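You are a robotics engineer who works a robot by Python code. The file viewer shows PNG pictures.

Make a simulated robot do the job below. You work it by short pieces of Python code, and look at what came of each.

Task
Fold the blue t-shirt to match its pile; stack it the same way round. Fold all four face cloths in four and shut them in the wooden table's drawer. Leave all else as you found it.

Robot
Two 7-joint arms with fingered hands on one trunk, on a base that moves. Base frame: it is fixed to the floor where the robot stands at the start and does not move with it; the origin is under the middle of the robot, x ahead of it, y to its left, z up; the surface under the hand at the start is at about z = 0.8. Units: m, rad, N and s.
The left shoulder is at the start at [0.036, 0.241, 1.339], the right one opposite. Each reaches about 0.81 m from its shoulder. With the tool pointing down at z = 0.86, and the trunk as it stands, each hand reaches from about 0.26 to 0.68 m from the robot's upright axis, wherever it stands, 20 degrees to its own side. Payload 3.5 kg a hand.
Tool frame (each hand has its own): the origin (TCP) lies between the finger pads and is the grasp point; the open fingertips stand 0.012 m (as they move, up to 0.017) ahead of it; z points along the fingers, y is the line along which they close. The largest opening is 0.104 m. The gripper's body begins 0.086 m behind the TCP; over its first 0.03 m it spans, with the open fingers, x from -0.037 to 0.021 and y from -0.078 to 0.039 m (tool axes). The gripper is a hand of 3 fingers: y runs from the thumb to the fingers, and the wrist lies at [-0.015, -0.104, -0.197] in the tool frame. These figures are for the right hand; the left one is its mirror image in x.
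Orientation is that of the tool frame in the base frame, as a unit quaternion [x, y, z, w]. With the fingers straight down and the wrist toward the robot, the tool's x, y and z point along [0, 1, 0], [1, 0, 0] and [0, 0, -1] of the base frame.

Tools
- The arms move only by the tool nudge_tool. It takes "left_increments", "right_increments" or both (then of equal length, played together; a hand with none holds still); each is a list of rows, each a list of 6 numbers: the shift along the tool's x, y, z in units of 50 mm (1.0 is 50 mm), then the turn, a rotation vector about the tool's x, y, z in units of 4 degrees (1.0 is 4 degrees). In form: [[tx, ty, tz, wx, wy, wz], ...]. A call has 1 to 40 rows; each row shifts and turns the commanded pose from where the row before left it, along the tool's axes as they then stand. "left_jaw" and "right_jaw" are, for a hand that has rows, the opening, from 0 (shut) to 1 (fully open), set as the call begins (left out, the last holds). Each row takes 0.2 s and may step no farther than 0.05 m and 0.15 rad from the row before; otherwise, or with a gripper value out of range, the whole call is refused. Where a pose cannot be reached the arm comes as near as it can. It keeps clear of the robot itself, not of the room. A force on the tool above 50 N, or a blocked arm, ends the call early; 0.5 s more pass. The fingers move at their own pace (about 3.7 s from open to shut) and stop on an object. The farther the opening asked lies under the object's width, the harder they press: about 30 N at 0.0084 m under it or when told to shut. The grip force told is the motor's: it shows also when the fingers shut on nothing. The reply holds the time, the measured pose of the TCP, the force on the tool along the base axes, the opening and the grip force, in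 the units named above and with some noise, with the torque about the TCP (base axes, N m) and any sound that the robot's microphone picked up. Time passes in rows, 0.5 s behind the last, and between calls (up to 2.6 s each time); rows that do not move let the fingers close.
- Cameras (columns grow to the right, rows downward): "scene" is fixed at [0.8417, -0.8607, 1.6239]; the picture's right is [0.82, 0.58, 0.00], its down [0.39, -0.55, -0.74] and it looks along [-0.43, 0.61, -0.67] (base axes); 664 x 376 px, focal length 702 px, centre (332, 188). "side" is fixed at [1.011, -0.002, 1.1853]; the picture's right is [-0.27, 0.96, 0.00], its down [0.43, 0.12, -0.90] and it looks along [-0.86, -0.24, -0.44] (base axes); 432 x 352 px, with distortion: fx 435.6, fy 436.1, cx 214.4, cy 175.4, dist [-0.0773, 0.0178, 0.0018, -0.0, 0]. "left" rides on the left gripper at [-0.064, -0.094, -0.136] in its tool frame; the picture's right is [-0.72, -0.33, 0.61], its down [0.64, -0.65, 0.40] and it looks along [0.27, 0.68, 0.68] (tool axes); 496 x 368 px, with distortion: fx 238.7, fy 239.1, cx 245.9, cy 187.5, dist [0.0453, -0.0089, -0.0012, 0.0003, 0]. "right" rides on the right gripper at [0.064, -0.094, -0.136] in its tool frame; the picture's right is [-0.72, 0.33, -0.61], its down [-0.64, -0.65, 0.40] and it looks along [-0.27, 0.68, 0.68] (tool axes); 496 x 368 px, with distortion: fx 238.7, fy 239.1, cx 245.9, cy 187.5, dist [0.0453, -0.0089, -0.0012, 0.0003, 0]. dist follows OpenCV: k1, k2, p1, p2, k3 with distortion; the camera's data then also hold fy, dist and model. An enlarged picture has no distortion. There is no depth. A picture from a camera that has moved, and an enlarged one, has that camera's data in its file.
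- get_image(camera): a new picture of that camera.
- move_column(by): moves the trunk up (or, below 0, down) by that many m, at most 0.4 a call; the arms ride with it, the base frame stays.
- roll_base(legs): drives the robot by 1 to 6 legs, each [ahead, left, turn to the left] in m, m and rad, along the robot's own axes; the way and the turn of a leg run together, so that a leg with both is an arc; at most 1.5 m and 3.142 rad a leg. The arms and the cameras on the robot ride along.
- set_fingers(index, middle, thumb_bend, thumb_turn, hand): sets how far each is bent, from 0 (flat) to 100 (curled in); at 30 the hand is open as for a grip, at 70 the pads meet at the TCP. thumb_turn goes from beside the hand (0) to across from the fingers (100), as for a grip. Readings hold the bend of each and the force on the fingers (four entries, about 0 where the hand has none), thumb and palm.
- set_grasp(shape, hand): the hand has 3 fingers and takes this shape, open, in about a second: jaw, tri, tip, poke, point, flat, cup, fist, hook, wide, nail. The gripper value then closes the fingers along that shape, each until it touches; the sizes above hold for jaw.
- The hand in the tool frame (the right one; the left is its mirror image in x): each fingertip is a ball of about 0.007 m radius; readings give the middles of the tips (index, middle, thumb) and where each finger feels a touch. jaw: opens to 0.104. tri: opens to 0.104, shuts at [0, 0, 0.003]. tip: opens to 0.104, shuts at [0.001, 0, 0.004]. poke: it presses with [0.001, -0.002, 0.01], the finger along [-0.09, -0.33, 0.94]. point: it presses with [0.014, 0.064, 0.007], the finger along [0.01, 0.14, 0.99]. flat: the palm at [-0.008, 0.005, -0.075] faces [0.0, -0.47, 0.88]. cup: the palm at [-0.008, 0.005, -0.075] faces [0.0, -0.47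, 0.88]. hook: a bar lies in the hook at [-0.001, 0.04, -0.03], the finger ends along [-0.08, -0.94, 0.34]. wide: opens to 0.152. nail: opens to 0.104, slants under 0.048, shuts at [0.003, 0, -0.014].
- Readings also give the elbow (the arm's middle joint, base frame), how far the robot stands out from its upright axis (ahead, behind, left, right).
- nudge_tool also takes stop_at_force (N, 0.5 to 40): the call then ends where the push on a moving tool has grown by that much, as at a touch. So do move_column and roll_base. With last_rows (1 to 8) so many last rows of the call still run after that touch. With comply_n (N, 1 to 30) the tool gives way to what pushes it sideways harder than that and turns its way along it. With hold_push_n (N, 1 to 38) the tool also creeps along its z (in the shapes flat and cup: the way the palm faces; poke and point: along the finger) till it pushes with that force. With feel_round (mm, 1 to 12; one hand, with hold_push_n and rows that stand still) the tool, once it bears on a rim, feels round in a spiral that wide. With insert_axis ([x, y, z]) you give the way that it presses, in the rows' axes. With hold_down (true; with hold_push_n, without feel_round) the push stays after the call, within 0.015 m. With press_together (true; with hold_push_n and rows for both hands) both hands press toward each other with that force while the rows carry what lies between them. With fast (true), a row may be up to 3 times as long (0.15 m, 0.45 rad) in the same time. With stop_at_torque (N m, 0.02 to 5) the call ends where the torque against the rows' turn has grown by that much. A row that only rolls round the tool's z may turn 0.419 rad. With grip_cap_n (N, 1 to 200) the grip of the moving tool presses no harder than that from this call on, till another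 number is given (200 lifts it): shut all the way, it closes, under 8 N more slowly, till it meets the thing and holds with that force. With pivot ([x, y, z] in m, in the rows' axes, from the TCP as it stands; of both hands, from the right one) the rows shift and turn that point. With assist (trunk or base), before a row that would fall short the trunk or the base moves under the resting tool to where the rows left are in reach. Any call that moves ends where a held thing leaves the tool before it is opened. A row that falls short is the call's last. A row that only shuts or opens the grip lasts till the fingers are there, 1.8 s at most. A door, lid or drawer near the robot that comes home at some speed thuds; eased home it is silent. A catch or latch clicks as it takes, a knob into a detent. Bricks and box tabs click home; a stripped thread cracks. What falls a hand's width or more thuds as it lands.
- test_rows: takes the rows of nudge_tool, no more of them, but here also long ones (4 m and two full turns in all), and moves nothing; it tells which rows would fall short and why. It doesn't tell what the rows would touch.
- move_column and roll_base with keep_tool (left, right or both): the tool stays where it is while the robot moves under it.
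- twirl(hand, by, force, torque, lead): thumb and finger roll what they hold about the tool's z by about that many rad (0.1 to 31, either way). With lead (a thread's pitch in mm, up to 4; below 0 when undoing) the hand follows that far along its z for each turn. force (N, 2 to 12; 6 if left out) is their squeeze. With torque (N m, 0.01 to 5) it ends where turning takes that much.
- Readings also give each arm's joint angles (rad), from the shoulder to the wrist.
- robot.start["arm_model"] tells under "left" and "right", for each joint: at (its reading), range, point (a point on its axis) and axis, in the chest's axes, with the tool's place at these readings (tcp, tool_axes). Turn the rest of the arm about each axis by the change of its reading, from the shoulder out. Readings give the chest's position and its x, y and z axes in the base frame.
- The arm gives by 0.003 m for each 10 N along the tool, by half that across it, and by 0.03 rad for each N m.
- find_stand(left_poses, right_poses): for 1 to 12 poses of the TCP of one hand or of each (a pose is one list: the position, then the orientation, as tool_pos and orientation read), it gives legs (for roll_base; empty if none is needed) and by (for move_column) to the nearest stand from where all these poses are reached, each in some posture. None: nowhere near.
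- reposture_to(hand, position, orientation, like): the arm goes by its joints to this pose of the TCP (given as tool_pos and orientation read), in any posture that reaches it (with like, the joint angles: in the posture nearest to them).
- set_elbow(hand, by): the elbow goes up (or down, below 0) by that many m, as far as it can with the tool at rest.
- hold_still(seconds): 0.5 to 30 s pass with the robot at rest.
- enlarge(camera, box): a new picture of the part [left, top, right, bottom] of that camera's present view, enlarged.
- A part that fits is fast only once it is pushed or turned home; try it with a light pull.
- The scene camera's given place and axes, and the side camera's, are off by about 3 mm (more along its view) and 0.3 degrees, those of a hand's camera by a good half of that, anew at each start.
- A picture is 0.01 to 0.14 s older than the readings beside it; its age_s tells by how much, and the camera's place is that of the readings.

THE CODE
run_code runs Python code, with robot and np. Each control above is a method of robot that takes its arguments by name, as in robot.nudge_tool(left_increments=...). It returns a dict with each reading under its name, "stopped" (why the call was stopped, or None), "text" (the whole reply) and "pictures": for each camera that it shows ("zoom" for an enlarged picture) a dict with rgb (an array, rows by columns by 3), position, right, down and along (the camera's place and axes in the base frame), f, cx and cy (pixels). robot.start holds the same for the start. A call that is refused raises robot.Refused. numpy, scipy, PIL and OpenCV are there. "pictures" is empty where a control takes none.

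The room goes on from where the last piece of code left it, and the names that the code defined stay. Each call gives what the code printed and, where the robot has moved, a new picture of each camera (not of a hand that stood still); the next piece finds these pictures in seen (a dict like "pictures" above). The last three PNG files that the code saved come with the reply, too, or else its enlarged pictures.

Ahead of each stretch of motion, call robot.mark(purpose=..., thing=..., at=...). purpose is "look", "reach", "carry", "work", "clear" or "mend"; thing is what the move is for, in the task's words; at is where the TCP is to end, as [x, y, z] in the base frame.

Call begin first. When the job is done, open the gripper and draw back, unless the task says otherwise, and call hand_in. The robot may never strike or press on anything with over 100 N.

Request:
begin()

```text
The code runs in /workdir/runs/start0.
time: 0.0
left_tool_pos: [0.3458, -0.0247, 0.9864]
left_orientation: [0.707, 0.707, 0.0, -0.001]
left_force: [0.0, 0.0, 0.0]
left_ft_torque: [0.0, 0.0, 0.0]
left_gripper_width: 0.1036
left_grasp_force: 0.0
left_shape: jaw
left_bend: [30.0, 30.0, 30.0, 97.0]
left_finger forces: [0.0, 0.0, 0.1, 0.0, 0.0, 0.0]
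left_fingertips: [[-0.0067, 0.0584, 0.0031], [0.011, 0.0593, 0.0042], [0.0002, -0.0593, 0.0017]]
left_joint angles: [0.239, -0.068, -0.944, 2.014, -0.408, -1.772, 0.796]
left_elbow: [0.11, 0.197, 1.048]
right_tool_pos: [0.3243, -0.3631, 0.9506]
right_orientation: [0.707, 0.707, 0.001, -0.001]
right_force: [0.0, 0.0, 0.0]
right_ft_torque: [0.0, 0.0, 0.0]
right_gripper_width: 0.1036
right_grasp_force: 0.0
right_shape: jaw
right_bend: [30.0, 30.0, 30.0, 97.0]
right_finger forces: [0.1, 0.0, 0.0, 0.0, 0.0, 0.0]
right_fingertips: [[0.006, 0.0577, 0.0032], [-0.0108, 0.0587, 0.0041], [0.0003, -0.0592, 0.0023]]
right_joint angles: [-0.497, 0.768, 0.197, 2.265, 0.525, -1.061, 0.394]
right_elbow: [-0.049, -0.454, 1.142]
trunk travel left (down, up): [-0.434, 0.32]
robot x, y, heading: [-0.0062, -0.002, -0.001]
stands out: [0.42, 0.24, 0.3, 0.53]
chest position: [0.0164, 0.0, 1.3398]
chest axes: [[0.999, 0.0, -0.0455], [0.0, 1.0, 0.0], [0.0455, 0.0, 0.999]]
at 0 s; pictures: scene, right, left, side
```

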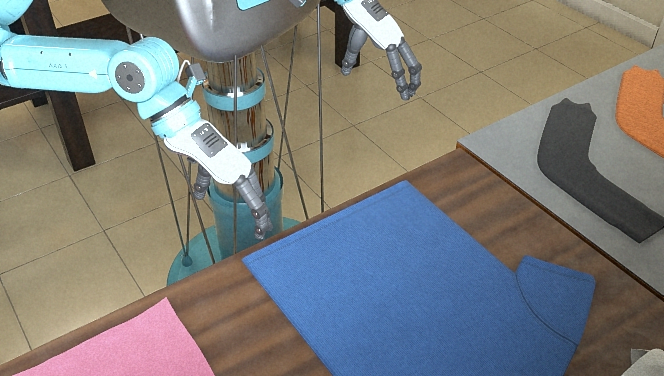

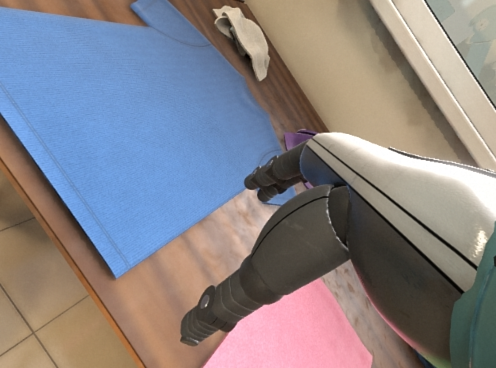

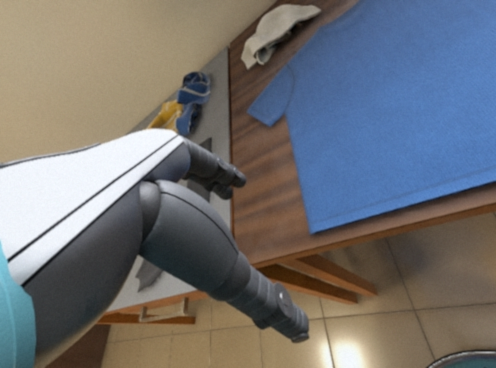

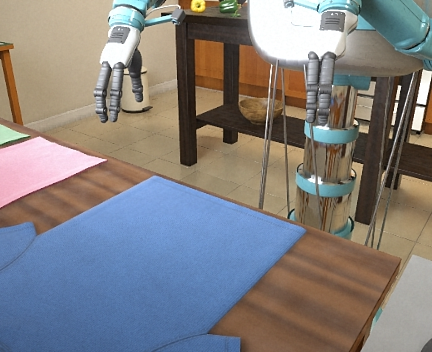

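```python
import json
print(robot.start.keys())
for k,v in robot.start.items():
    if k not in ('pictures','text'):
        print(k, v)
for c,p in robot.start['pictures'].items():
    print(c, {k:(v if k!='rgb' else v.shape) for k,v in p.items()})
print([m for m in dir(robot) if not m.startswith('_')])
import os; print(os.listdir('.'))
```

```text
dict_keys(['stopped', 'text', 'time', 'left_tool_pos', 'left_orientation', 'left_force', 'left_ft_torque', 'left_gripper_width', 'left_grasp_force', 'left_shape', 'left_bend', 'left_finger forces', 'left_fingertips', 'left_joint angles', 'left_elbow', 'right_tool_pos', 'right_orientation', 'right_force', 'right_ft_torque', 'right_gripper_width', 'right_grasp_force', 'right_shape', 'right_bend', 'right_finger forces', 'right_fingertips', 'right_joint angles', 'right_elbow', 'trunk travel left (down, up)', 'robot x, y, heading', 'stands out', 'chest position', 'chest axes', 'pictures', 'arm_model'])
stopped None
time 0.0
left_tool_pos [0.3458, -0.0247, 0.9864]
left_orientation [0.707, 0.707, 0.0, -0.001]
left_force [0.0, 0.0, 0.0]
left_ft_torque [0.0, 0.0, 0.0]
left_gripper_width 0.1036
left_grasp_force 0.0
left_shape jaw
left_bend [30.0, 30.0, 30.0, 97.0]
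left_finger forces [0.0, 0.0, 0.1, 0.0, 0.0, 0.0]
left_fingertips [[-0.0067, 0.0584, 0.0031], [0.011, 0.0593, 0.0042], [0.0002, -0.0593, 0.0017]]
left_joint angles [0.239, -0.068, -0.944, 2.014, -0.408, -1.772, 0.796]
left_elbow [0.11, 0.197, 1.048]
right_tool_pos [0.3243, -0.3631, 0.9506]
right_orientation [0.707, 0.707, 0.001, -0.001]
right_force [0.0, 0.0, 0.0]
right_ft_torque [0.0, 0.0, 0.0]
right_gripper_width 0.1036
right_grasp_force 0.0
right_shape jaw
right_bend [30.0, 30.0, 30.0, 97.0]
right_finger forces [0.1, 0.0, 0.0, 0.0, 0.0, 0.0]
right_fingertips [[0.006, 0.0577, 0.0032], [-0.0108, 0.0587, 0.0041], [0.0003, -0.0592, 0.0023]]
right_joint angles [-0.497, 0.768, 0.197, 2.265, 0.525, -1.061, 0.394]
right_elbow [-0.049, -0.454, 1.142]
trunk travel left (down, up) [-0.434, 0.32]
robot x, y, heading [-0.0062, -0.002, -0.001]
stands out [0.42, 0.24, 0.3, 0.53]
chest position [0.0164, 0.0, 1.3398]
chest axes [[0.999, 0.0, -0.0455], [0.0, 1.0, 0.0], [0.0455, 0.0, 0.999]]
arm_model {'left': {'at': [0.23876, -0.0672, -0.9437, 2.01446, -0.40823, -1.77099, 0.79552], 'range': [[-1.15192, 2.96706], [-0.40143, 2.56563], [-2.56563, 2.56563], [0.03491, 2.51327], [-2.86234, 2.86234], [-2.00713, 2.00713], [-3.00197, 3.00197]], 'point': [[0.02, 0.1735, 0.0], [0.02, 0.2405, 0.0], [0.0413, 0.2344, -0.0877], [0.1072, 0.197, -0.2869], [0.156, 0.1229, -0.2572], [0.2321, -0.0098, -0.1456], [0.2671, -0.0097, -0.188]], 'axis': [[0.0, -1.0, 0.0], [0.9716, 0.0, 0.2365], [-0.236, 0.0672, 0.9694], [-0.7961, -0.5855, -0.1532], [-0.402, 0.7009, -0.5892], [-0.551, -0.6991, -0.4556], [-0.6367, -0.0007, 0.7711]], 'slides': [False, False, False, False, False, False, False], 'tcp': [0.3452, -0.0247, -0.3381], 'tool_axes': [[0.0004, 1.0, 0.0013], [0.999, -0.0005, 0.0444], [0.0444, 0.0013, -0.999]]},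 'right': {'at': [-0.4969, 0.76882, 0.19809, 2.26596, 0.52569, -1.06151, 0.39497], 'range': [[-1.15192, 2.96706], [-0.40143, 2.56563], [-2.56563, 2.56563], [0.03491, 2.51327], [-2.86234, 2.86234], [-2.00713, 2.00713], [-3.00197, 3.00197]], 'point': [[0.02, -0.1735, 0.0], [0.02, -0.2405, 0.0], [-0.011, -0.3034, -0.0572], [-0.0567, -0.4543, -0.2005], [0.0358, -0.4422, -0.2086], [0.2121, -0.3785, -0.1824], [0.2471, -0.3784, -0.2248]], 'axis': [[0.0, -1.0, 0.0], [-0.8791, 0.0, 0.4767], [-0.3426, -0.6952, -0.6319], [0.152, -0.7047, 0.693], [0.9314, 0.3367, 0.1381], [0.2974, -0.923, 0.2443], [0.6372, 0.0013, -0.7707]], 'slides': [False, False, False, False, False, False, False], 'tcp': [0.3253, -0.3631, -0.3747], 'tool_axes': [[-0.0009, 1.0, 0.001], [0.999, 0.0008, 0.045], [0.045, 0.001, -0.999]]}}
scene {'position': array([ 0.8417, -0.8607,  1.6239]), 'right': array([0.8178, 0.5755, 0.    ]), 'down': array([ 0.385 , -0.5471, -0.7433]), 'along': array([-0.4278,  0.6079, -0.6689]), 'f': 701.6, 'cx': 332.0, 'cy': 188.0, 'age_s': 0.034, 'rgb': (376, 664, 3)}
right {'position': array([ 0.2308, -0.2993,  1.0871]), 'right': array([ 0.3273, -0.7188,  0.6134]), 'down': array([-0.652 , -0.6417, -0.4041]), 'along': array([ 0.684 , -0.2677, -0.6786]), 'f': 238.7, 'cx': 245.9, 'cy': 187.5, 'fy': 239.1, 'dist': array([ 0.0453, -0.0089, -0.0012,  0.0003,  0.    ]), 'model': 'radial', 'age_s': 0.044, 'rgb': (368, 496, 3)}
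left {'position': array([ 0.2515, -0.0879,  1.1219]), 'right': array([-0.3264, -0.7192, -0.6134]), 'down': array([-0.6531,  0.6407, -0.4037]), 'along': array([ 0.6834,  0.2688, -0.6788]), 'f': 238.7, 'cx': 245.9, 'cy': 187.5, 'fy': 239.1, 'dist': array([ 0.0453, -0.0089, -0.0012,  0.0003,  0.    ]), 'model': 'radial', 'age_s': 0.04, 'rgb': (368, 496, 3)}
side {'position': array([ 1.011 , -0.002 ,  1.1853]), 'right': array([-0.2713,  0.9625,  0.    ]), 'down': array([ 0.426 ,  0.1201, -0.8967]), 'along': array([-0.8631, -0.2433, -0.4426]), 'f': 435.6, 'cx': 214.4, 'cy': 175.4, 'fy': 436.1, 'dist': array([-0.0773,  0.0178,  0.0018, -0.    ,  0.    ]), 'model': 'radial', 'age_s': 0.032, 'rgb': (352, 432, 3)}
['Refused', 'start']
['now.json', '.link', '.new', '.mark', '.shown', 'printed.txt', 'pics']
at 0 s; pictures: none, as the robot has not moved
```

```python
import cv2, numpy as np
from PIL import Image
from scipy.spatial.transform import Rotation as R
def cam_K(p):
    return np.array([[p['f'],0,p['cx']],[0,p.get('fy',p['f']),p['cy']],[0,0,1.]])
def cam_R(p):
    return np.array([p['right'],p['down'],p['along']])
def proj(p,X):
    X=np.asarray(X,float).reshape(-1,3)
    Xc=(X-p['position'])@cam_R(p).T
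    z=Xc[:,2]; zz=np.where(z>1e-3,z,1e-3)
    x=Xc[:,0]/zz; y=Xc[:,1]/zz
    r2=x*x+y*y
    if 'dist' in p and p['dist'] is not None:
        k1,k2,p1,p2,k3=p['dist']
        rad=1+k1*r2+k2*r2*r2+k3*r2**3
        xd=x*rad+2*p1*x*y+p2*(r2+2*x*x); yd=y*rad+p1*(r2+2*y*y)+2*p2*x*y
    else: xd,yd=x,y
    u=p['f']*xd+p['cx']; v=p.get('fy',p['f'])*yd+p['cy']
    bad=(z<=1e-3)|(r2>3.0)
    u[bad]=-1e4; v[bad]=-1e4
    return np.stack([u,v],1)
def ray(p,u,v):
    d=np.array(p['dist'],float) if 'dist' in p and p['dist'] is not None else np.zeros(5)
    xy=cv2.undistortPoints(np.array([[[u,v]]],float),cam_K(p),d)[0,0]
    r=cam_R(p).T@np.array([xy[0],xy[1],1.]); return r/np.linalg.norm(r)
def hit(p,u,v,z=0.8):
    r=ray(p,u,v); t=(z-p['position'][2])/r[2]; return p['position']+t*r
def tri(*obs):
    A=np.zeros((3,3)); b=np.zeros(3)
    for p,u,v in obs:
        r=ray(p,u,v); M=np.eye(3)-np.outer(r,r); A+=M; b+=M@p['position']
    X=np.linalg.solve(A,b)
    return X,[float(np.linalg.norm(np.cross(X-p['position'],ray(p,u,v)))) for p,u,v in obs]
def ortho(p,xr,yr,z=0.8,res=0.002,grid=0.1,label=True):
    # picture: up = +x, left = +y
    xs=np.arange(xr[1],xr[0],-res); ys=np.arange(yr[1],yr[0],-res)
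    XX,YY=np.meshgrid(xs,ys,indexing='ij')
    uv=proj(p,np.stack([XX.ravel(),YY.ravel(),np.full(XX.size,z)],1)).astype(np.float32)
    im=cv2.remap(np.ascontiguousarray(p['rgb']),uv[:,0].reshape(XX.shape),uv[:,1].reshape(XX.shape),cv2.INTER_CUBIC)
    im=np.ascontiguousarray(im)
    if grid:
        ov=im.copy()
        for gx in np.arange(np.ceil(xr[0]/grid)*grid,xr[1],grid):
            r=int(round((xr[1]-gx)/res)); cv2.line(ov,(0,r),(im.shape[1],r),(255,255,0),1)
        for gy in np.arange(np.ceil(yr[0]/grid)*grid,yr[1],grid):
            c=int(round((yr[1]-gy)/res)); cv2.line(ov,(c,0),(c,im.shape[0]),(255,255,0),1)
        im=cv2.addWeighted(ov,0.3,im,0.7,0)
        if label:
            for gx in np.arange(np.ceil(xr[0]/grid)*grid,xr[1],grid):
                r=int(round((xr[1]-gx)/res)); cv2.putText(im,'%.2f'%gx,(2,r-2),0,0.38,(255,255,0),1,cv2.LINE_AA)
            for gy in np.arange(np.ceil(yr[0]/grid)*grid,yr[1],grid):
                c=int(round((yr[1]-gy)/res)); cv2.putText(im,'%.2f'%gy,(c+2,11),0,0.38,(255,255,0),1,cv2.LINE_AA)
    return im
def save(im,name,scale=1):
    if scale!=1: im=cv2.resize(im,None,fx=scale,fy=scale,interpolation=cv2.INTER_CUBIC)
    Image.fromarray(im).save(name)
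S0=robot.start['pictures']
a=[ortho(S0[c],(0.1,1.3),(-1.1,0.7),res=0.003) for c in ('scene','side','left','right')]
save(np.vstack([np.hstack(a[:2]),np.hstack(a[2:])]),'o.png')
save(S0['right']['rgb'],'r.png',2); save(S0['left']['rgb'],'l.png',2)
```

```text
at 0 s; pictures: o.png, r.png, l.png
```

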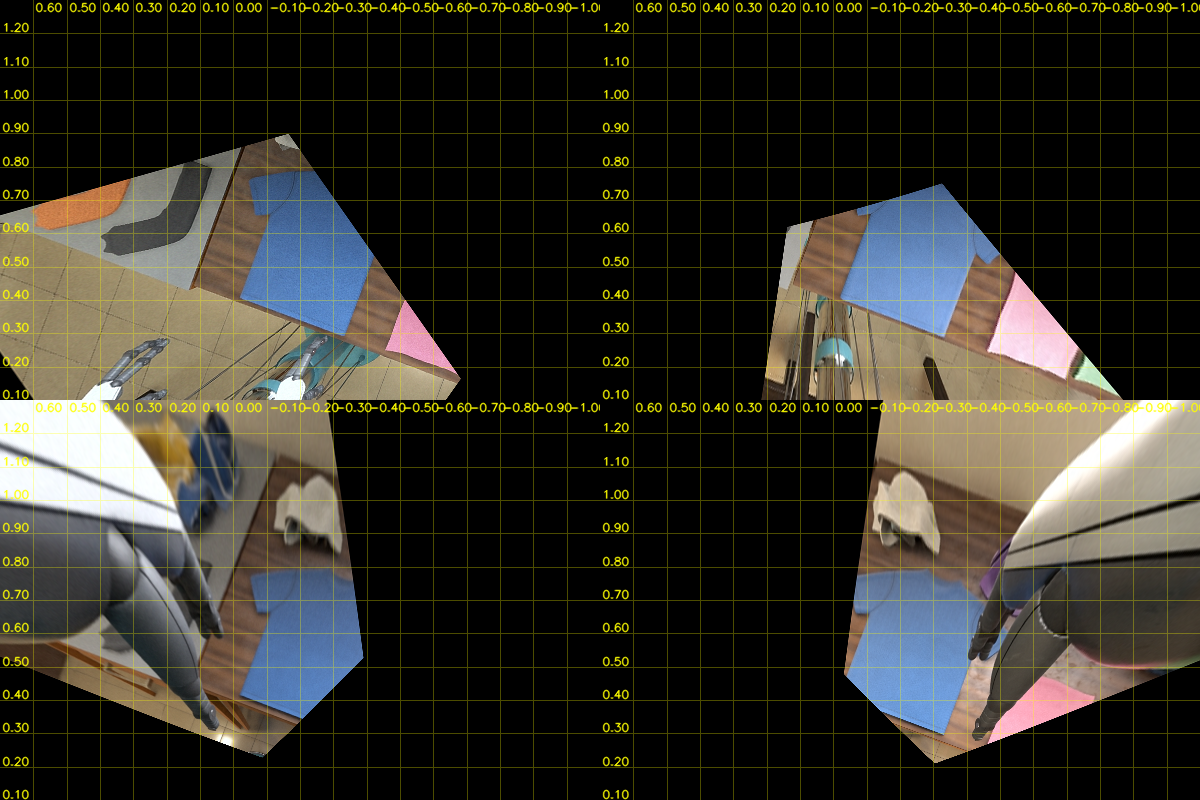

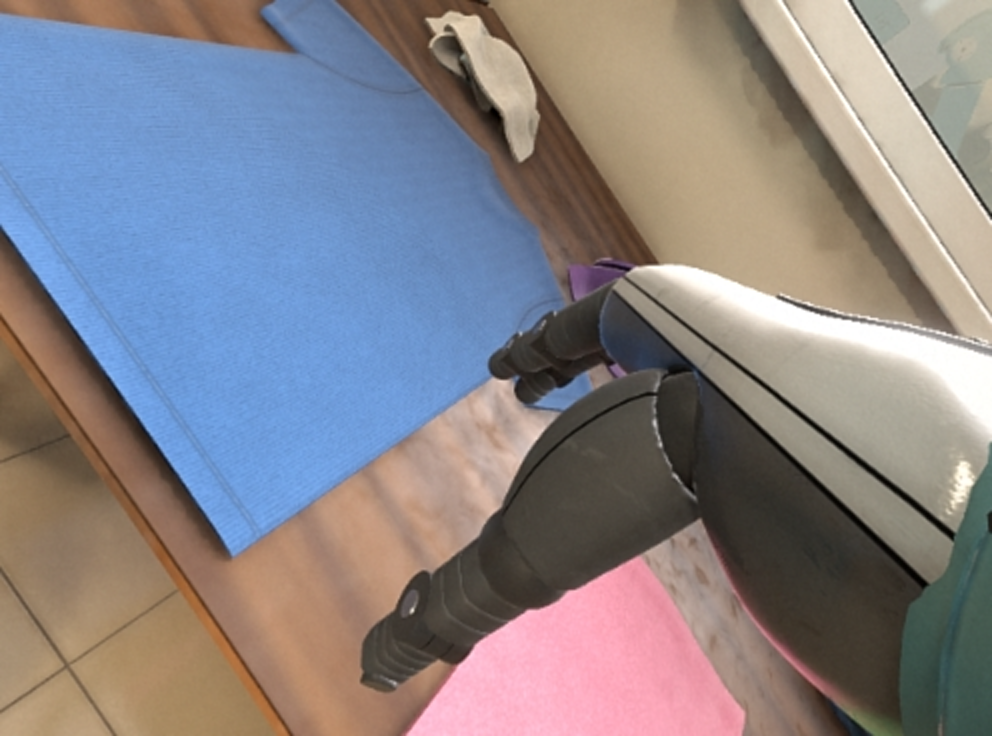

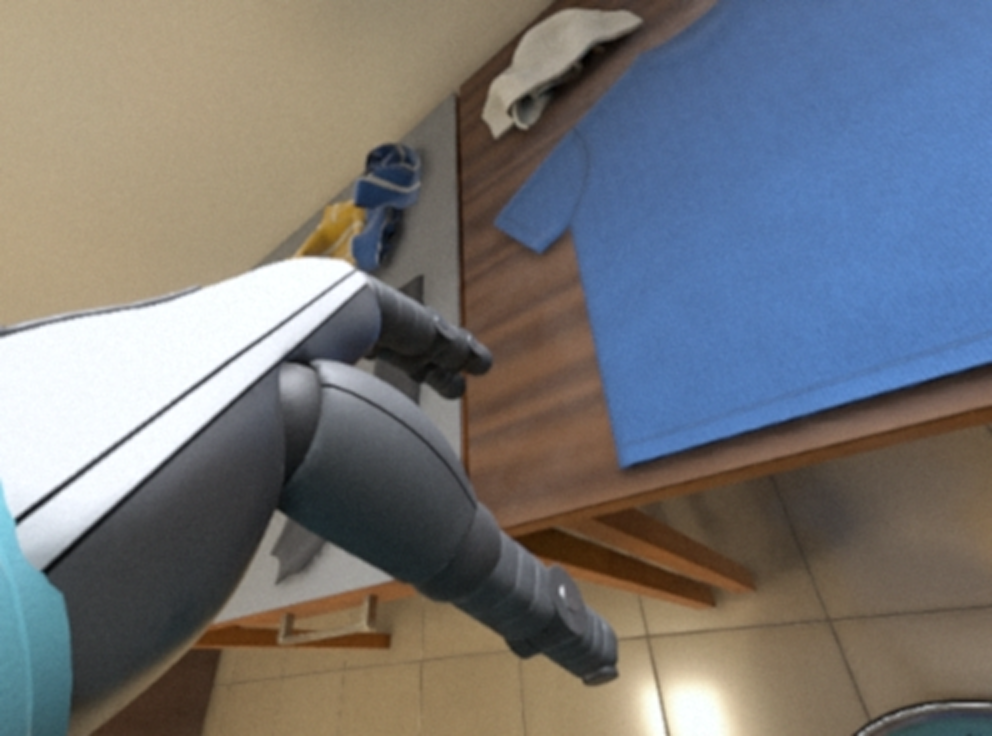

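```python
def zoom(cam,box):
    r=robot.enlarge(camera=cam,box=list(box)); return r['pictures']['zoom']
z1=zoom('scene',(220,130,664,376)); print({k:(v if k!='rgb' else v.shape) for k,v in z1.items()})
z2=zoom('side',(0,100,432,352))
z3=zoom('right',(200,60,400,260))
save(z1['rgb'],'z1.png'); save(z2['rgb'],'z2.png'); save(z3['rgb'],'z3.png')
print(z2['rgb'].shape,z3['rgb'].shape)
```

```text
{'position': array([ 0.8417, -0.8607,  1.6239]), 'right': array([0.8178, 0.5755, 0.    ]), 'down': array([ 0.385 , -0.5471, -0.7433]), 'along': array([-0.4278,  0.6079, -0.6689]), 'f': 1049.3, 'cx': 167.5, 'cy': 94.8, 'age_s': 0.034, 'rgb': (376, 664, 3)}
(349, 432, 3) (369, 496, 3)
at 0 s; pictures: z1.png, z2.png, z3.png
```

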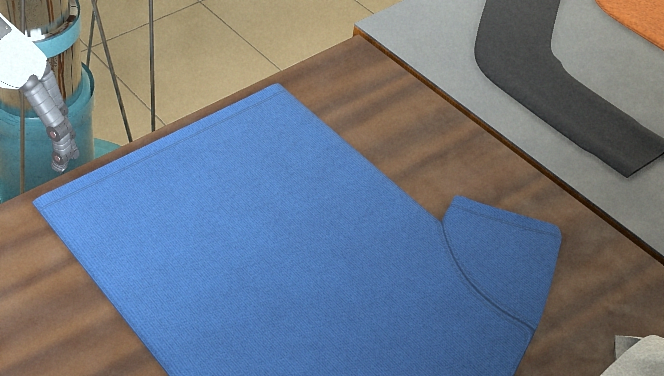

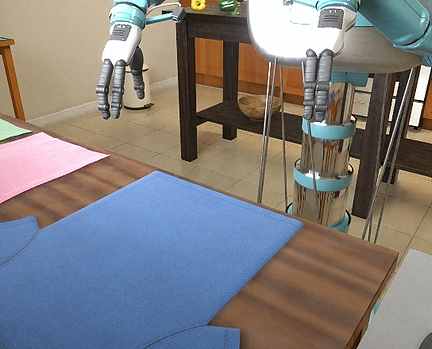

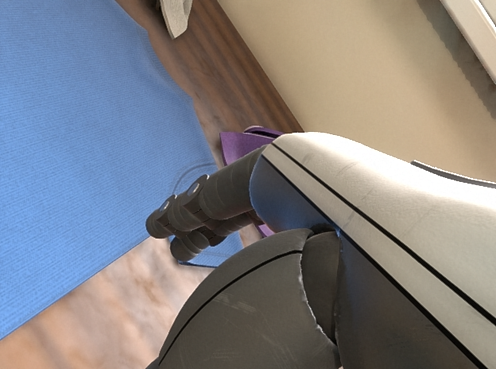

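```python
sc,sd,lf,rt=S0['scene'],S0['side'],S0['left'],S0['right']
print('hem R',tri((sc,242.5,259.5),(sd,155,176),(rt,116,278.5)))
print('hem L',tri((sc,405,180.5),(sd,305.5,229.5),(lf,310.5,234)))
print('table corner',tri((sc,457,147.5),(sd,401.5,259.5)))
print('pink corner',tri((sc,166.5,297.5),(sd,106.5,159.5)))
for z in (0.8,):
    print(hit(sc,457,147.5,z),hit(sc,0,366,z),hit(sd,0,119,z),hit(sc,664,297,z))
for n,(p,u,v) in dict(a=(z1,33,202),b=(z1,278,83),arm=(z1,442,222),s1=(z1,457,195),s2=(z1,561,228),sh=(z1,535,330)).items(): print(n,hit(p,u,v,0.802).round(3))
```

```text
hem R (array([ 0.29536666, -0.32910477,  0.79948324]), [0.0013393132958224093, 0.0022242572078038075, 0.0012917042555554432])
hem L (array([ 0.41176935, -0.02056466,  0.80242233]), [0.0026991856925965224, 0.00045273170054248947, 0.002428246411793404])
table corner (array([0.43704713, 0.12617603, 0.79085497]), [0.0004076041288744185, 0.0004076041288744107])
pink corner (array([ 0.25535119, -0.45618199,  0.80342939]), [0.0003038167062622773, 0.0003038167062625376])
[0.44116747 0.11590238 0.8       ] [ 0.15267296 -0.67163702  0.8       ] [ 0.0790091 -0.8856401  0.8      ] [ 0.86165691 -0.02539966  0.8       ]
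a [ 0.297 -0.333  0.802]
b [ 0.411 -0.021  0.802]
arm [ 0.661 -0.111  0.802]
s1 [ 0.658 -0.067  0.802]
s2 [ 0.764 -0.048  0.802]
sh [ 0.788 -0.185  0.802]
at 0 s; pictures: none, as the robot has not moved
```

```python
TH=np.radians(-20.1)
RT=R.from_euler('z',TH).as_matrix()   # table frame -> base frame
def T2B(p): return RT@np.asarray(p,float)
def B2T(p): return RT.T@np.asarray(p,float)
RDOWN=np.array([[0,1,0],[1,0,0],[0,0,-1.]]).T
def ori(yaw=0,pitch=0,roll=0):
    # table frame orientation: yaw about vertical (deg, + left); pitch + = fingers tilt toward tool +y; roll about tool y
    return R.from_euler('z',yaw,degrees=True).as_matrix()@RDOWN@R.from_euler('x',-pitch,degrees=True).as_matrix()@R.from_euler('y',roll,degrees=True).as_matrix()
last=dict(robot.start)
def pose(h,r=None):
    r=r or last
    return np.array(r[h+'_tool_pos'],float), R.from_quat(r[h+'_orientation']).as_matrix()
def poseT(h,r=None):
    p,M=pose(h,r); return B2T(p),RT.T@M
CAMT={}
for h in ('left','right'):
    p,M=pose(h); c=S0[h]
    CAMT[h]=(M.T@(c['position']-p), cam_R(c)@M)
    print(h,CAMT[h])
def camAt(h,pT,MT):
    p=T2B(pT); M=RT@MT; c={k:v for k,v in S0[h].items() if k!='rgb'}
    c['position']=p+M@CAMT[h][0]; Rr=CAMT[h][1]@M.T
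    c['right'],c['down'],c['along']=Rr; return c
def orthoT(p,ur,vr,z=0.8,res=0.002,grid=0.1,img=None,interp=cv2.INTER_CUBIC):
    q=dict(p); q['position']=B2T(p['position'])
    for k in ('right','down','along'): q[k]=B2T(p[k])
    if img is not None: q['rgb']=img
    return ortho(q,ur,vr,z,res,grid)
def hitT(p,u,v,z=0.8): return B2T(hit(p,u,v,z))
MASK={}
m=np.full((368,496,3),255,np.uint8); cv2.fillPoly(m,[np.array([(243,185),(260,160),(316,130),(345,133),(496,168),(496,368),(420,368),(350,258),(190,348),(178,335),(250,255),(262,210)])],(60,60,60)); MASK['right']=m
MASK['left']=np.ascontiguousarray(m[:,::-1])
AM=robot.start['arm_model']
def fk(h,q,full=False):
    a=AM[h]; Rm=np.eye(3); t=np.zeros(3); pts=[];axs=[]
    for i in range(7):
        ax=np.array(a['axis'][i]); pt=np.array(a['point'][i])
        pts.append(Rm@pt+t); axs.append(Rm@ax)
        Ri=R.from_rotvec(ax/np.linalg.norm(ax)*(q[i]-a['at'][i])).as_matrix()
        t=Rm@(pt-Ri@pt)+t; Rm=Rm@Ri
    p=Rm@np.array(a['tcp'])+t; M=Rm@np.array(a['tool_axes']).T
    return (p,M,np.array(pts),np.array(axs)) if full else (p,M)
def chest(r=None):
    r=r or last
    return np.array(r['chest position'],float),np.array(r['chest axes'],float).T
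def ik(h,pB,MB,q0,ch=None,it=80,marg=0.05):
    cp,cM=ch or chest(); pt=cM.T@(pB-cp); Mt=cM.T@MB
    rg=np.array(AM[h]['range']); q=np.array(q0,float)
    for k in range(it):
        p,M,pts,axs=fk(h,q,True)
        e=np.r_[pt-p,0.3*R.from_matrix(Mt@M.T).as_rotvec()]
        if np.linalg.norm(e)<2e-4: break
        J=np.vstack([np.cross(axs,p-pts).T,0.3*axs.T])
        free=np.ones(7,bool)
        for _ in range(3):
            Jf=J*free; dq=Jf.T@np.linalg.solve(Jf@Jf.T+4e-4*np.eye(6),e)
            hitl=((q+dq<rg[:,0]+marg)&(dq<0))|((q+dq>rg[:,1]-marg)&(dq>0))
            hitl&=((q<rg[:,0]+marg+0.02)|(q>rg[:,1]-marg-0.02))
            if not (hitl&free).any(): break
            free&=~hitl
        s=min(1,0.3/max(1e-9,np.abs(dq).max())); q=np.clip(q+s*dq,rg[:,0]+marg,rg[:,1]-marg)
    return q,np.linalg.norm(e)
for h in ('left','right'):
    p,M=fk(h,last[h+'_joint angles']); cp,cM=chest(); print(cp+cM@p, poseT(h)[0])
# candidate looks
v=[]
for h,pT,o in [('right',(0.42,-0.35,1.22),ori(-55,0)),('left',(0.48,0.12,1.22),ori(-15,0))]:
    c=camAt(h,np.array(pT),o); v.append(orthoT(c,(0.2,1.3),(-2.0,0.6),res=0.004,img=MASK[h],grid=0.2))
save(np.vstack(v),'v.png')
save(np.hstack([orthoT(S0[c],(0.3,1.2),(-0.9,0.4),res=0.003) for c in ('scene','side','right')]),'o.png')
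```

```text
left (array([-0.06300838, -0.09449162, -0.13545574]), array([[-0.72006722, -0.32553278,  0.61284319],
       [ 0.6401277 , -0.6525277 ,  0.40552918],
       [ 0.2678403 ,  0.6843597 ,  0.67821222]]))
right (array([ 0.06418588, -0.0935    , -0.13631897]), array([[-0.71706191,  0.3273    , -0.61543092],
       [-0.64284057, -0.652     ,  0.40228311],
       [-0.26961859,  0.684     ,  0.67784   ]]))
[ 0.34567855 -0.02495032  0.98636679] [0.33322719 0.09564189 0.9864    ]
[ 0.32407958 -0.36300336  0.95007906] [ 0.4293311  -0.22953628  0.9506    ]
at 0 s; pictures: v.png, o.png
```

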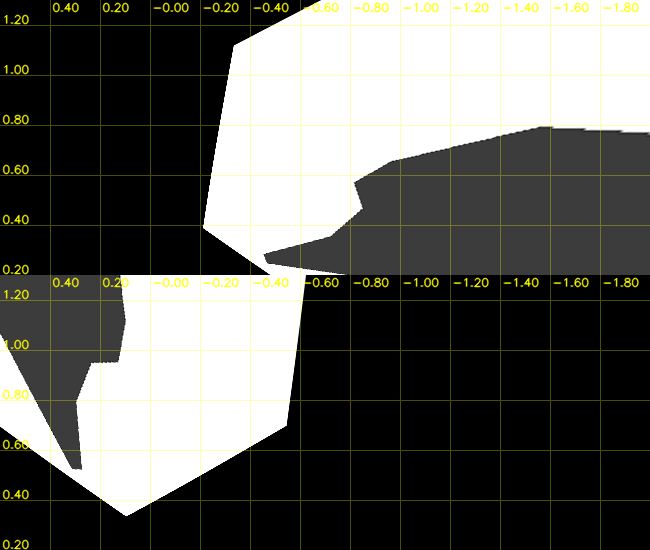

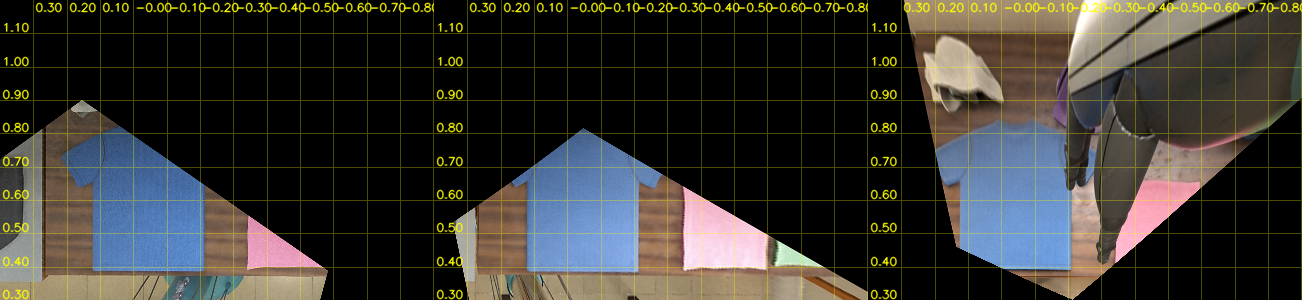

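```python
from scipy.spatial.transform import Slerp
def upd(r):
    global last
    last=dict(last); last.update({k:v for k,v in r.items() if k not in('pictures',)}); return r
def brief(r=None):
    r=r or last
    s='t=%.1f stop=%s base=%s chest=%s'%(r['time'],r['stopped'],r['robot x, y, heading'],r['chest position'])
    for h in ('left','right'):
        p,M=poseT(h,r); e=R.from_matrix(M@RDOWN.T).as_euler('ZYX',degrees=True)
        s+='\n %s T=%s ypr=%s F=%s w=%.4f g=%.1f q=%s'%(h,p.round(4),e.round(1),r[h+'_force'],r[h+'_gripper_width'],r[h+'_grasp_force'],r[h+'_joint angles'])
    print(s)
def seg_n(a,b,dp,dr):
    return max(1,int(np.ceil(max(np.linalg.norm(b[0]-a[0])/dp,np.linalg.norm(R.from_matrix(a[1].T@b[1]).as_rotvec())/dr)-1e-6)))
def lerp(a,b,n):
    w=R.from_matrix(a[1].T@b[1]).as_rotvec()
    return [(a[0]+(b[0]-a[0])*i/n, a[1]@R.from_rotvec(w*i/n).as_matrix()) for i in range(1,n+1)]
def torows(start,poses):
    rows=[]; p,M=start
    for q,N in poses:
        t=M.T@(q-p)/0.05; w=R.from_matrix(M.T@N).as_rotvec()/np.radians(4)
        rows.append([round(float(x),4) for x in np.r_[t,w]]); p,M=q,N
    return rows
def plan(wl=None,wr=None,dp=0.04,dr=0.13,start=None):
    # waypoints (pos, rot) in table frame; both hands get equal rows per segment
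    W={h:w for h,w in (('left',wl),('right',wr)) if w}
    cur={h:(start[h] if start else poseT(h)) for h in W}; st=dict(cur); out={h:[] for h in W}
    for i in range(len(next(iter(W.values())))):
        tg={h:(np.array(W[h][i][0],float),W[h][i][1] if W[h][i][1] is not None else cur[h][1]) for h in W}
        n=max(seg_n(cur[h],tg[h],dp,dr) for h in W)
        for h in W: out[h]+=lerp(cur[h],tg[h],n); cur[h]=tg[h]
    return st,out
def kw_rows(st,out): return {h+'_increments':torows(st[h],out[h]) for h in out}
def test(wl=None,wr=None,dp=0.04,dr=0.13):
    st,out=plan(wl,wr,dp,dr); r=robot.test_rows(**kw_rows(st,out)); print(r['text']); return r
def go(wl=None,wr=None,dp=0.04,dr=0.13,quiet=False,**kw):
    st,out=plan(wl,wr,dp,dr); r=upd(robot.nudge_tool(**kw_rows(st,out),**kw))
    if not quiet: brief()
    return r
def mark(purpose,thing,pT): robot.mark(purpose=purpose,thing=thing,at=[round(float(x),3) for x in T2B(pT)])
mark('look','the table, for the pile and the face cloths',(0.40,-0.38,1.2))
r=upd(robot.roll_base(legs=[[0.0,-0.03,-0.350]])); print(r['text']); brief()
test([((0.46,0.10,1.2),ori(-15))],[((0.40,-0.40,1.2),ori(-80))])
```

```text
time: 2.5
left_tool_pos: [0.3105, -0.1732, 0.9865]
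left_orientation: [0.821, 0.571, 0.0, -0.001]
left_force: [-0.1, -0.1, -0.5]
left_ft_torque: [0.0, -0.04, 0.01]
left_gripper_width: 0.1036
left_grasp_force: 0.0
left_shape: jaw
left_bend: [30.0, 30.0, 30.0, 97.0]
left_finger forces: [0.1, 0.0, 0.0, 0.0, 0.0, 0.1]
left_fingertips: [[-0.0067, 0.0584, 0.0031], [0.011, 0.0593, 0.0042], [0.0002, -0.0593, 0.0017]]
left_joint angles: [0.311, -0.017, -1.004, 2.014, -0.337, -1.803, 0.887]
left_elbow: [0.191, 0.123, 1.053]
right_tool_pos: [0.1724, -0.4828, 0.9505]
right_orientation: [0.821, 0.571, 0.001, -0.001]
right_force: [0.4, -0.7, 0.0]
right_ft_torque: [0.09, 0.06, 0.06]
right_gripper_width: 0.1037
right_grasp_force: 0.1
right_shape: jaw
right_bend: [30.0, 30.0, 30.0, 97.0]
right_finger forces: [0.0, 0.0, 0.0, 0.0, 0.1, 0.0]
right_fingertips: [[0.006, 0.0577, 0.0032], [-0.0108, 0.0587, 0.0041], [0.0003, -0.0592, 0.0023]]
right_joint angles: [-0.497, 0.768, 0.197, 2.264, 0.525, -1.061, 0.394]
right_elbow: [-0.209, -0.438, 1.142]
trunk travel left (down, up): [-0.434, 0.32]
robot x, y, heading: [-0.0074, -0.0307, -0.356]
stands out: [0.42, 0.24, 0.3, 0.53]
chest position: [0.01, -0.0354, 1.3403]
chest axes: [[0.9365, -0.3477, -0.0452], [0.3481, 0.9375, 0.0003], [0.0423, -0.016, 0.999]]
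t=2.5 stop=None base=[-0.0074, -0.0307, -0.356] chest=[0.01, -0.0354, 1.3403]
 left T=[ 0.3511 -0.0559  0.9865] ypr=[-0.3  0.1  0.1] F=[-0.1, -0.1, -0.5] w=0.1036 g=0.0 q=[0.311, -0.017, -1.004, 2.014, -0.337, -1.803, 0.887]
 right T=[ 0.3278 -0.3941  0.9505] ypr=[-0.3  0.   0.2] F=[0.4, -0.7, 0.0] w=0.1037 g=0.1 q=[-0.497, 0.768, 0.197, 2.264, 0.525, -1.061, 0.394]
every row is in reach
left fingertips at the last pose, as now bent (base frame): [[0.51, -0.102, 1.197], [0.521, -0.089, 1.196], [0.418, -0.03, 1.198]]
right fingertips at the last pose, as now bent (base frame): [[0.235, -0.571, 1.197], [0.218, -0.569, 1.196], [0.249, -0.455, 1.198]]
at 2 s; pictures: scene, right, left, side
```

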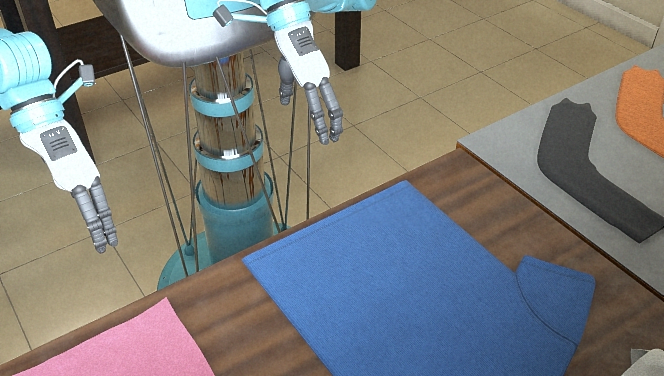

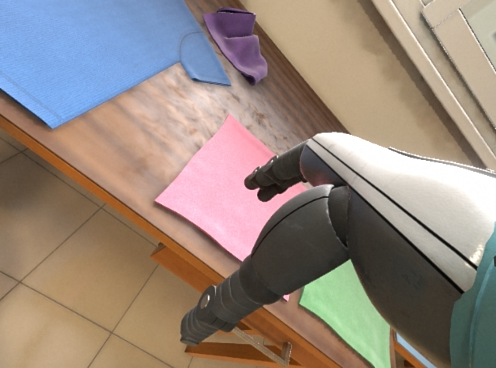

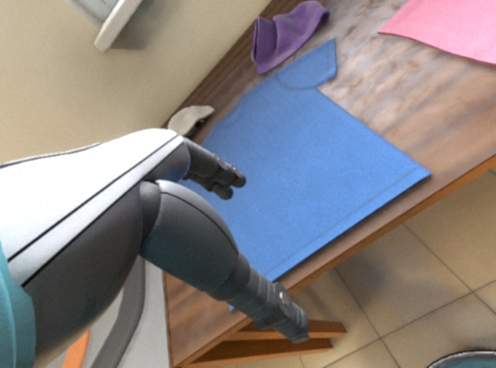

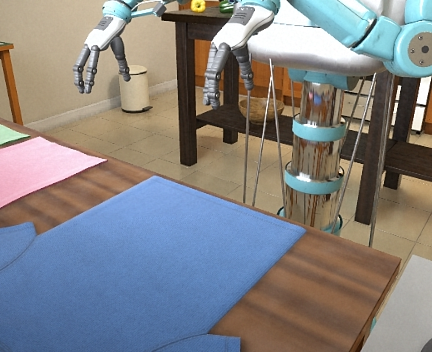

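```python
S1=dict(seen)
mark('look','the pile and the face cloths',(0.40,-0.40,1.2))
r=go([((0.46,0.10,1.2),ori(-15))],[((0.40,-0.40,1.2),ori(-80))])
S2={c:robot.get_image(camera=c)['pictures'][c] for c in ('left','right')}
save(np.vstack([orthoT(S2['right'],(0.1,1.2),(-2.0,0.4),res=0.0025),orthoT(S2['left'],(0.1,1.2),(-2.0,0.4),res=0.0025)]),'o.png')
save(S2['right']['rgb'],'r.png',2); save(S2['left']['rgb'],'l.png',2)
```

```text
t=5.6 stop=None base=[-0.0074, -0.0308, -0.356] chest=[0.0102, -0.0353, 1.3411]
 left T=[0.4601 0.0998 1.1995] ypr=[-14.9   0.2  -0.2] F=[0.7, -1.0, -0.8] w=0.1036 g=0.1 q=[1.129, 0.572, -0.773, 2.124, 0.871, -1.826, 0.831]
 right T=[ 0.4001 -0.4     1.2003] ypr=[-80.3  -0.2  -0.2] F=[0.1, -0.3, -0.2] w=0.1037 g=0.1 q=[2.028, 1.063, -1.855, 2.121, 1.326, -2.014, 2.323]
at 6 s; pictures: scene, right, left, side, o.png, r.png, l.png
```

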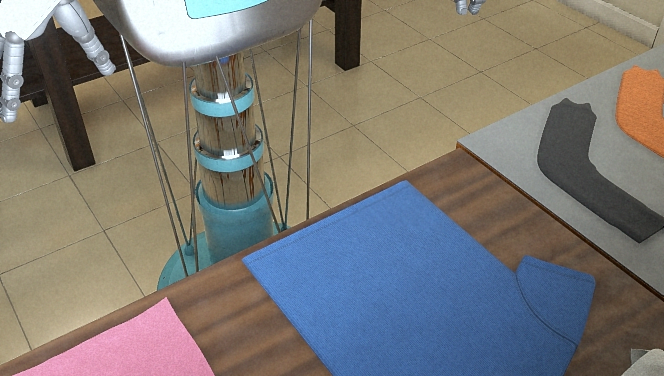

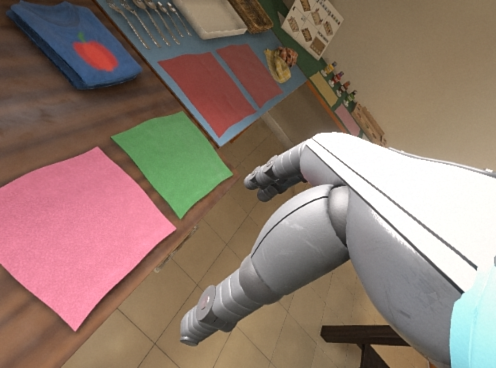

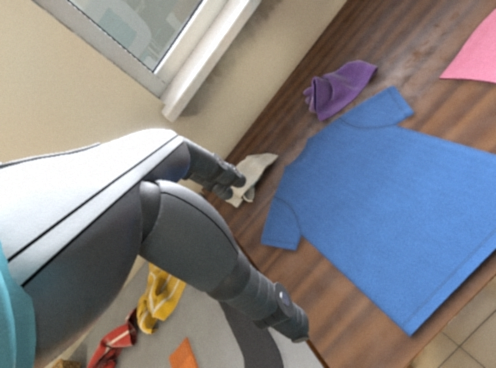

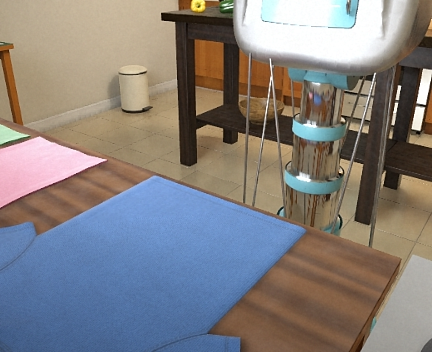

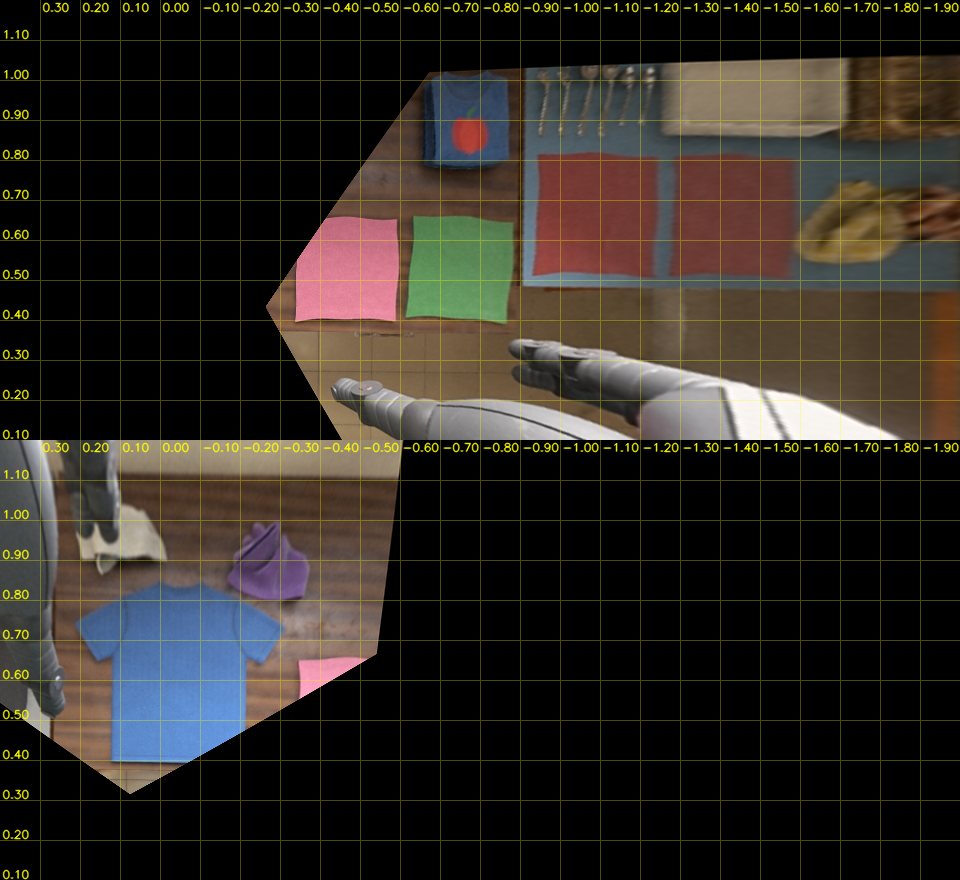

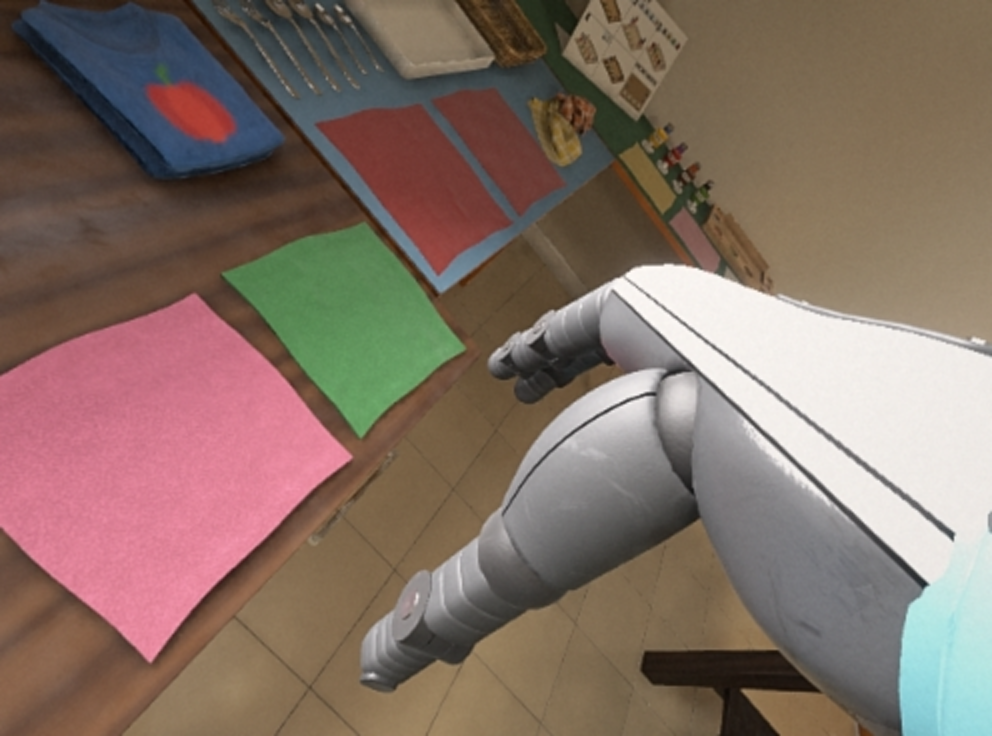

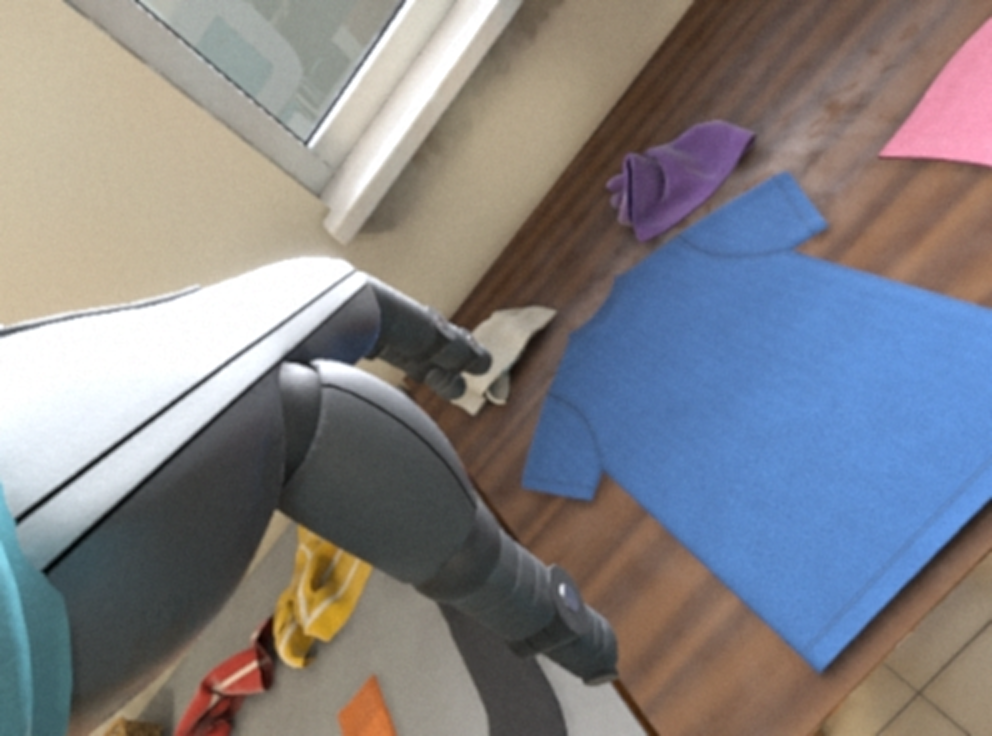

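```python
zp=zoom('right',(0,0,150,110)); zq=zoom('left',(280,40,400,130)); zh=zoom('right',(130,205,230,285)); zs=zoom('left',(240,70,496,340))
save(zp['rgb'],'z1.png',2)
save(np.hstack([cv2.resize(zq['rgb'],(620,460)),cv2.resize(zh['rgb'],(620,460))]),'z2.png')
save(np.hstack([orthoT(zp,(0.72,1.08),(-0.94,-0.58),z=0.83,res=0.0006,grid=0.05),orthoT(zs,(0.36,0.9),(-0.35,0.25),z=0.803,res=0.0009,grid=0.05)[:600]]),'z3.png')
```

```text
Traceback (most recent call last):
  File "code8", line 5, in <module>
    save(np.hstack([orthoT(zp,(0.72,1.08),(-0.94,-0.58),z=0.83,res=0.0006,grid=0.05),orthoT(zs,(0.36,0.9),(-0.35,0.25),z=0.803,res=0.0009,grid=0.05)[:600]]),'z3.png')
         ~~~~~~~~~^^^^^^^^^^^^^^^^^^^^^^^^^^^^^^^^^^^^^^^^^^^^^^^^^^^^^^^^^^^^^^^^^^^^^^^^^^^^^^^^^^^^^^^^^^^^^^^^^^^^^^^^^^^^^^^^^^^^^^^^^^^^^^^^^^^^^^^^^^
ValueError: all the input array dimensions except for the concatenation axis must match exactly, but along dimension 0, the array at index 0 has size 601 and the array at index 1 has size 600
at 6 s; pictures: z1.png, z2.png
```

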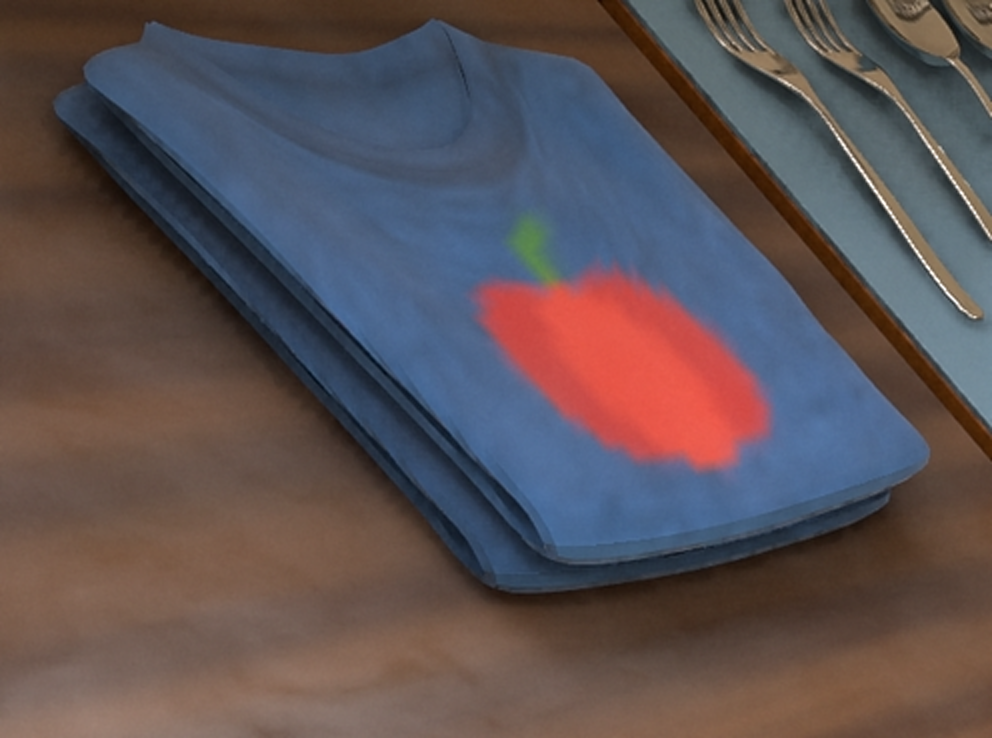

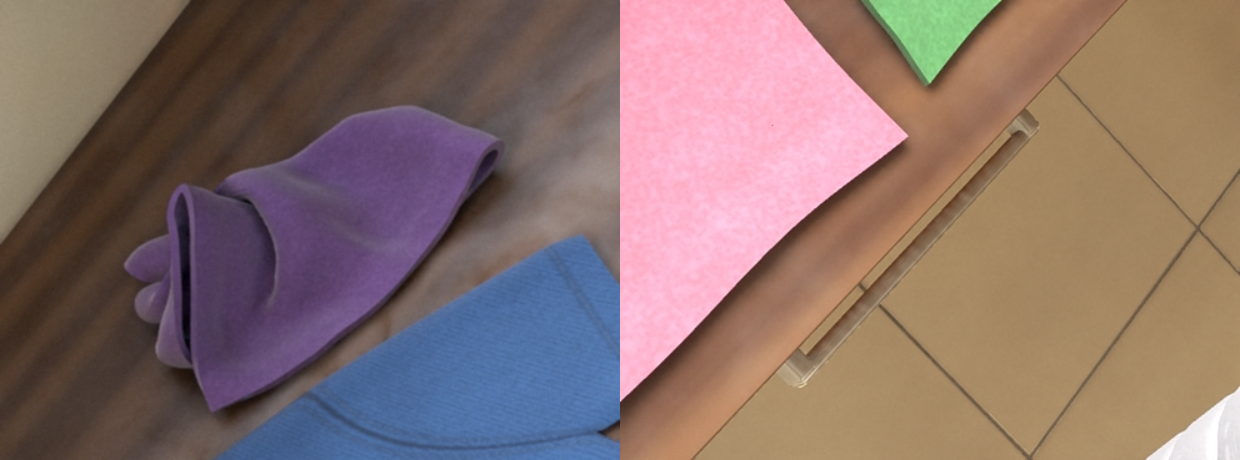

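```python
def hs(*ims):
    H=max(i.shape[0] for i in ims); return np.hstack([np.pad(i,((0,H-i.shape[0]),(0,4),(0,0))) for i in ims])
save(hs(orthoT(zp,(0.72,1.08),(-0.94,-0.58),z=0.83,res=0.0006,grid=0.05),orthoT(zs,(0.36,0.9),(-0.35,0.25),z=0.803,res=0.0009,grid=0.05)),'z3.png')
zp2=zoom('right',(50,55,110,100))
save(zp2['rgb'],'z1.png',2)
for n,(u,v) in dict(bl=(495,592),br=(890,498),bfar=(54,106)).items(): print(n,hitT(zp,u/2,v/2,0.803).round(3))
for z in (0.82,0.83,0.84):
  for n,(u,v) in dict(tl=(550,548),tr=(928,452),fl=(84,66),fr=(585,62),c1=(146,22),c2=(435,19)).items(): print(z,n,hitT(zp,u/2,v/2,z).round(3))
```

```text
bl [ 0.787 -0.653  0.803]
br [ 0.783 -0.828  0.803]
bfar [ 0.985 -0.658  0.803]
0.82 tl [ 0.786 -0.67   0.82 ]
0.82 tr [ 0.788 -0.846  0.82 ]
0.82 fl [ 0.982 -0.665  0.82 ]
0.82 fr [ 0.982 -0.846  0.82 ]
0.82 c1 [ 0.999 -0.696  0.82 ]
0.82 c2 [ 1.002 -0.799  0.82 ]
0.83 tl [ 0.78  -0.663  0.83 ]
0.83 tr [ 0.781 -0.835  0.83 ]
0.83 fl [ 0.972 -0.658  0.83 ]
0.83 fr [ 0.971 -0.835  0.83 ]
0.83 c1 [ 0.989 -0.688  0.83 ]
0.83 c2 [ 0.991 -0.789  0.83 ]
0.84 tl [ 0.773 -0.656  0.84 ]
0.84 tr [ 0.774 -0.825  0.84 ]
0.84 fl [ 0.962 -0.651  0.84 ]
0.84 fr [ 0.961 -0.825  0.84 ]
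0.84 c1 [ 0.978 -0.68   0.84 ]
0.84 c2 [ 0.98  -0.779  0.84 ]
at 6 s; pictures: z3.png, z1.png
```

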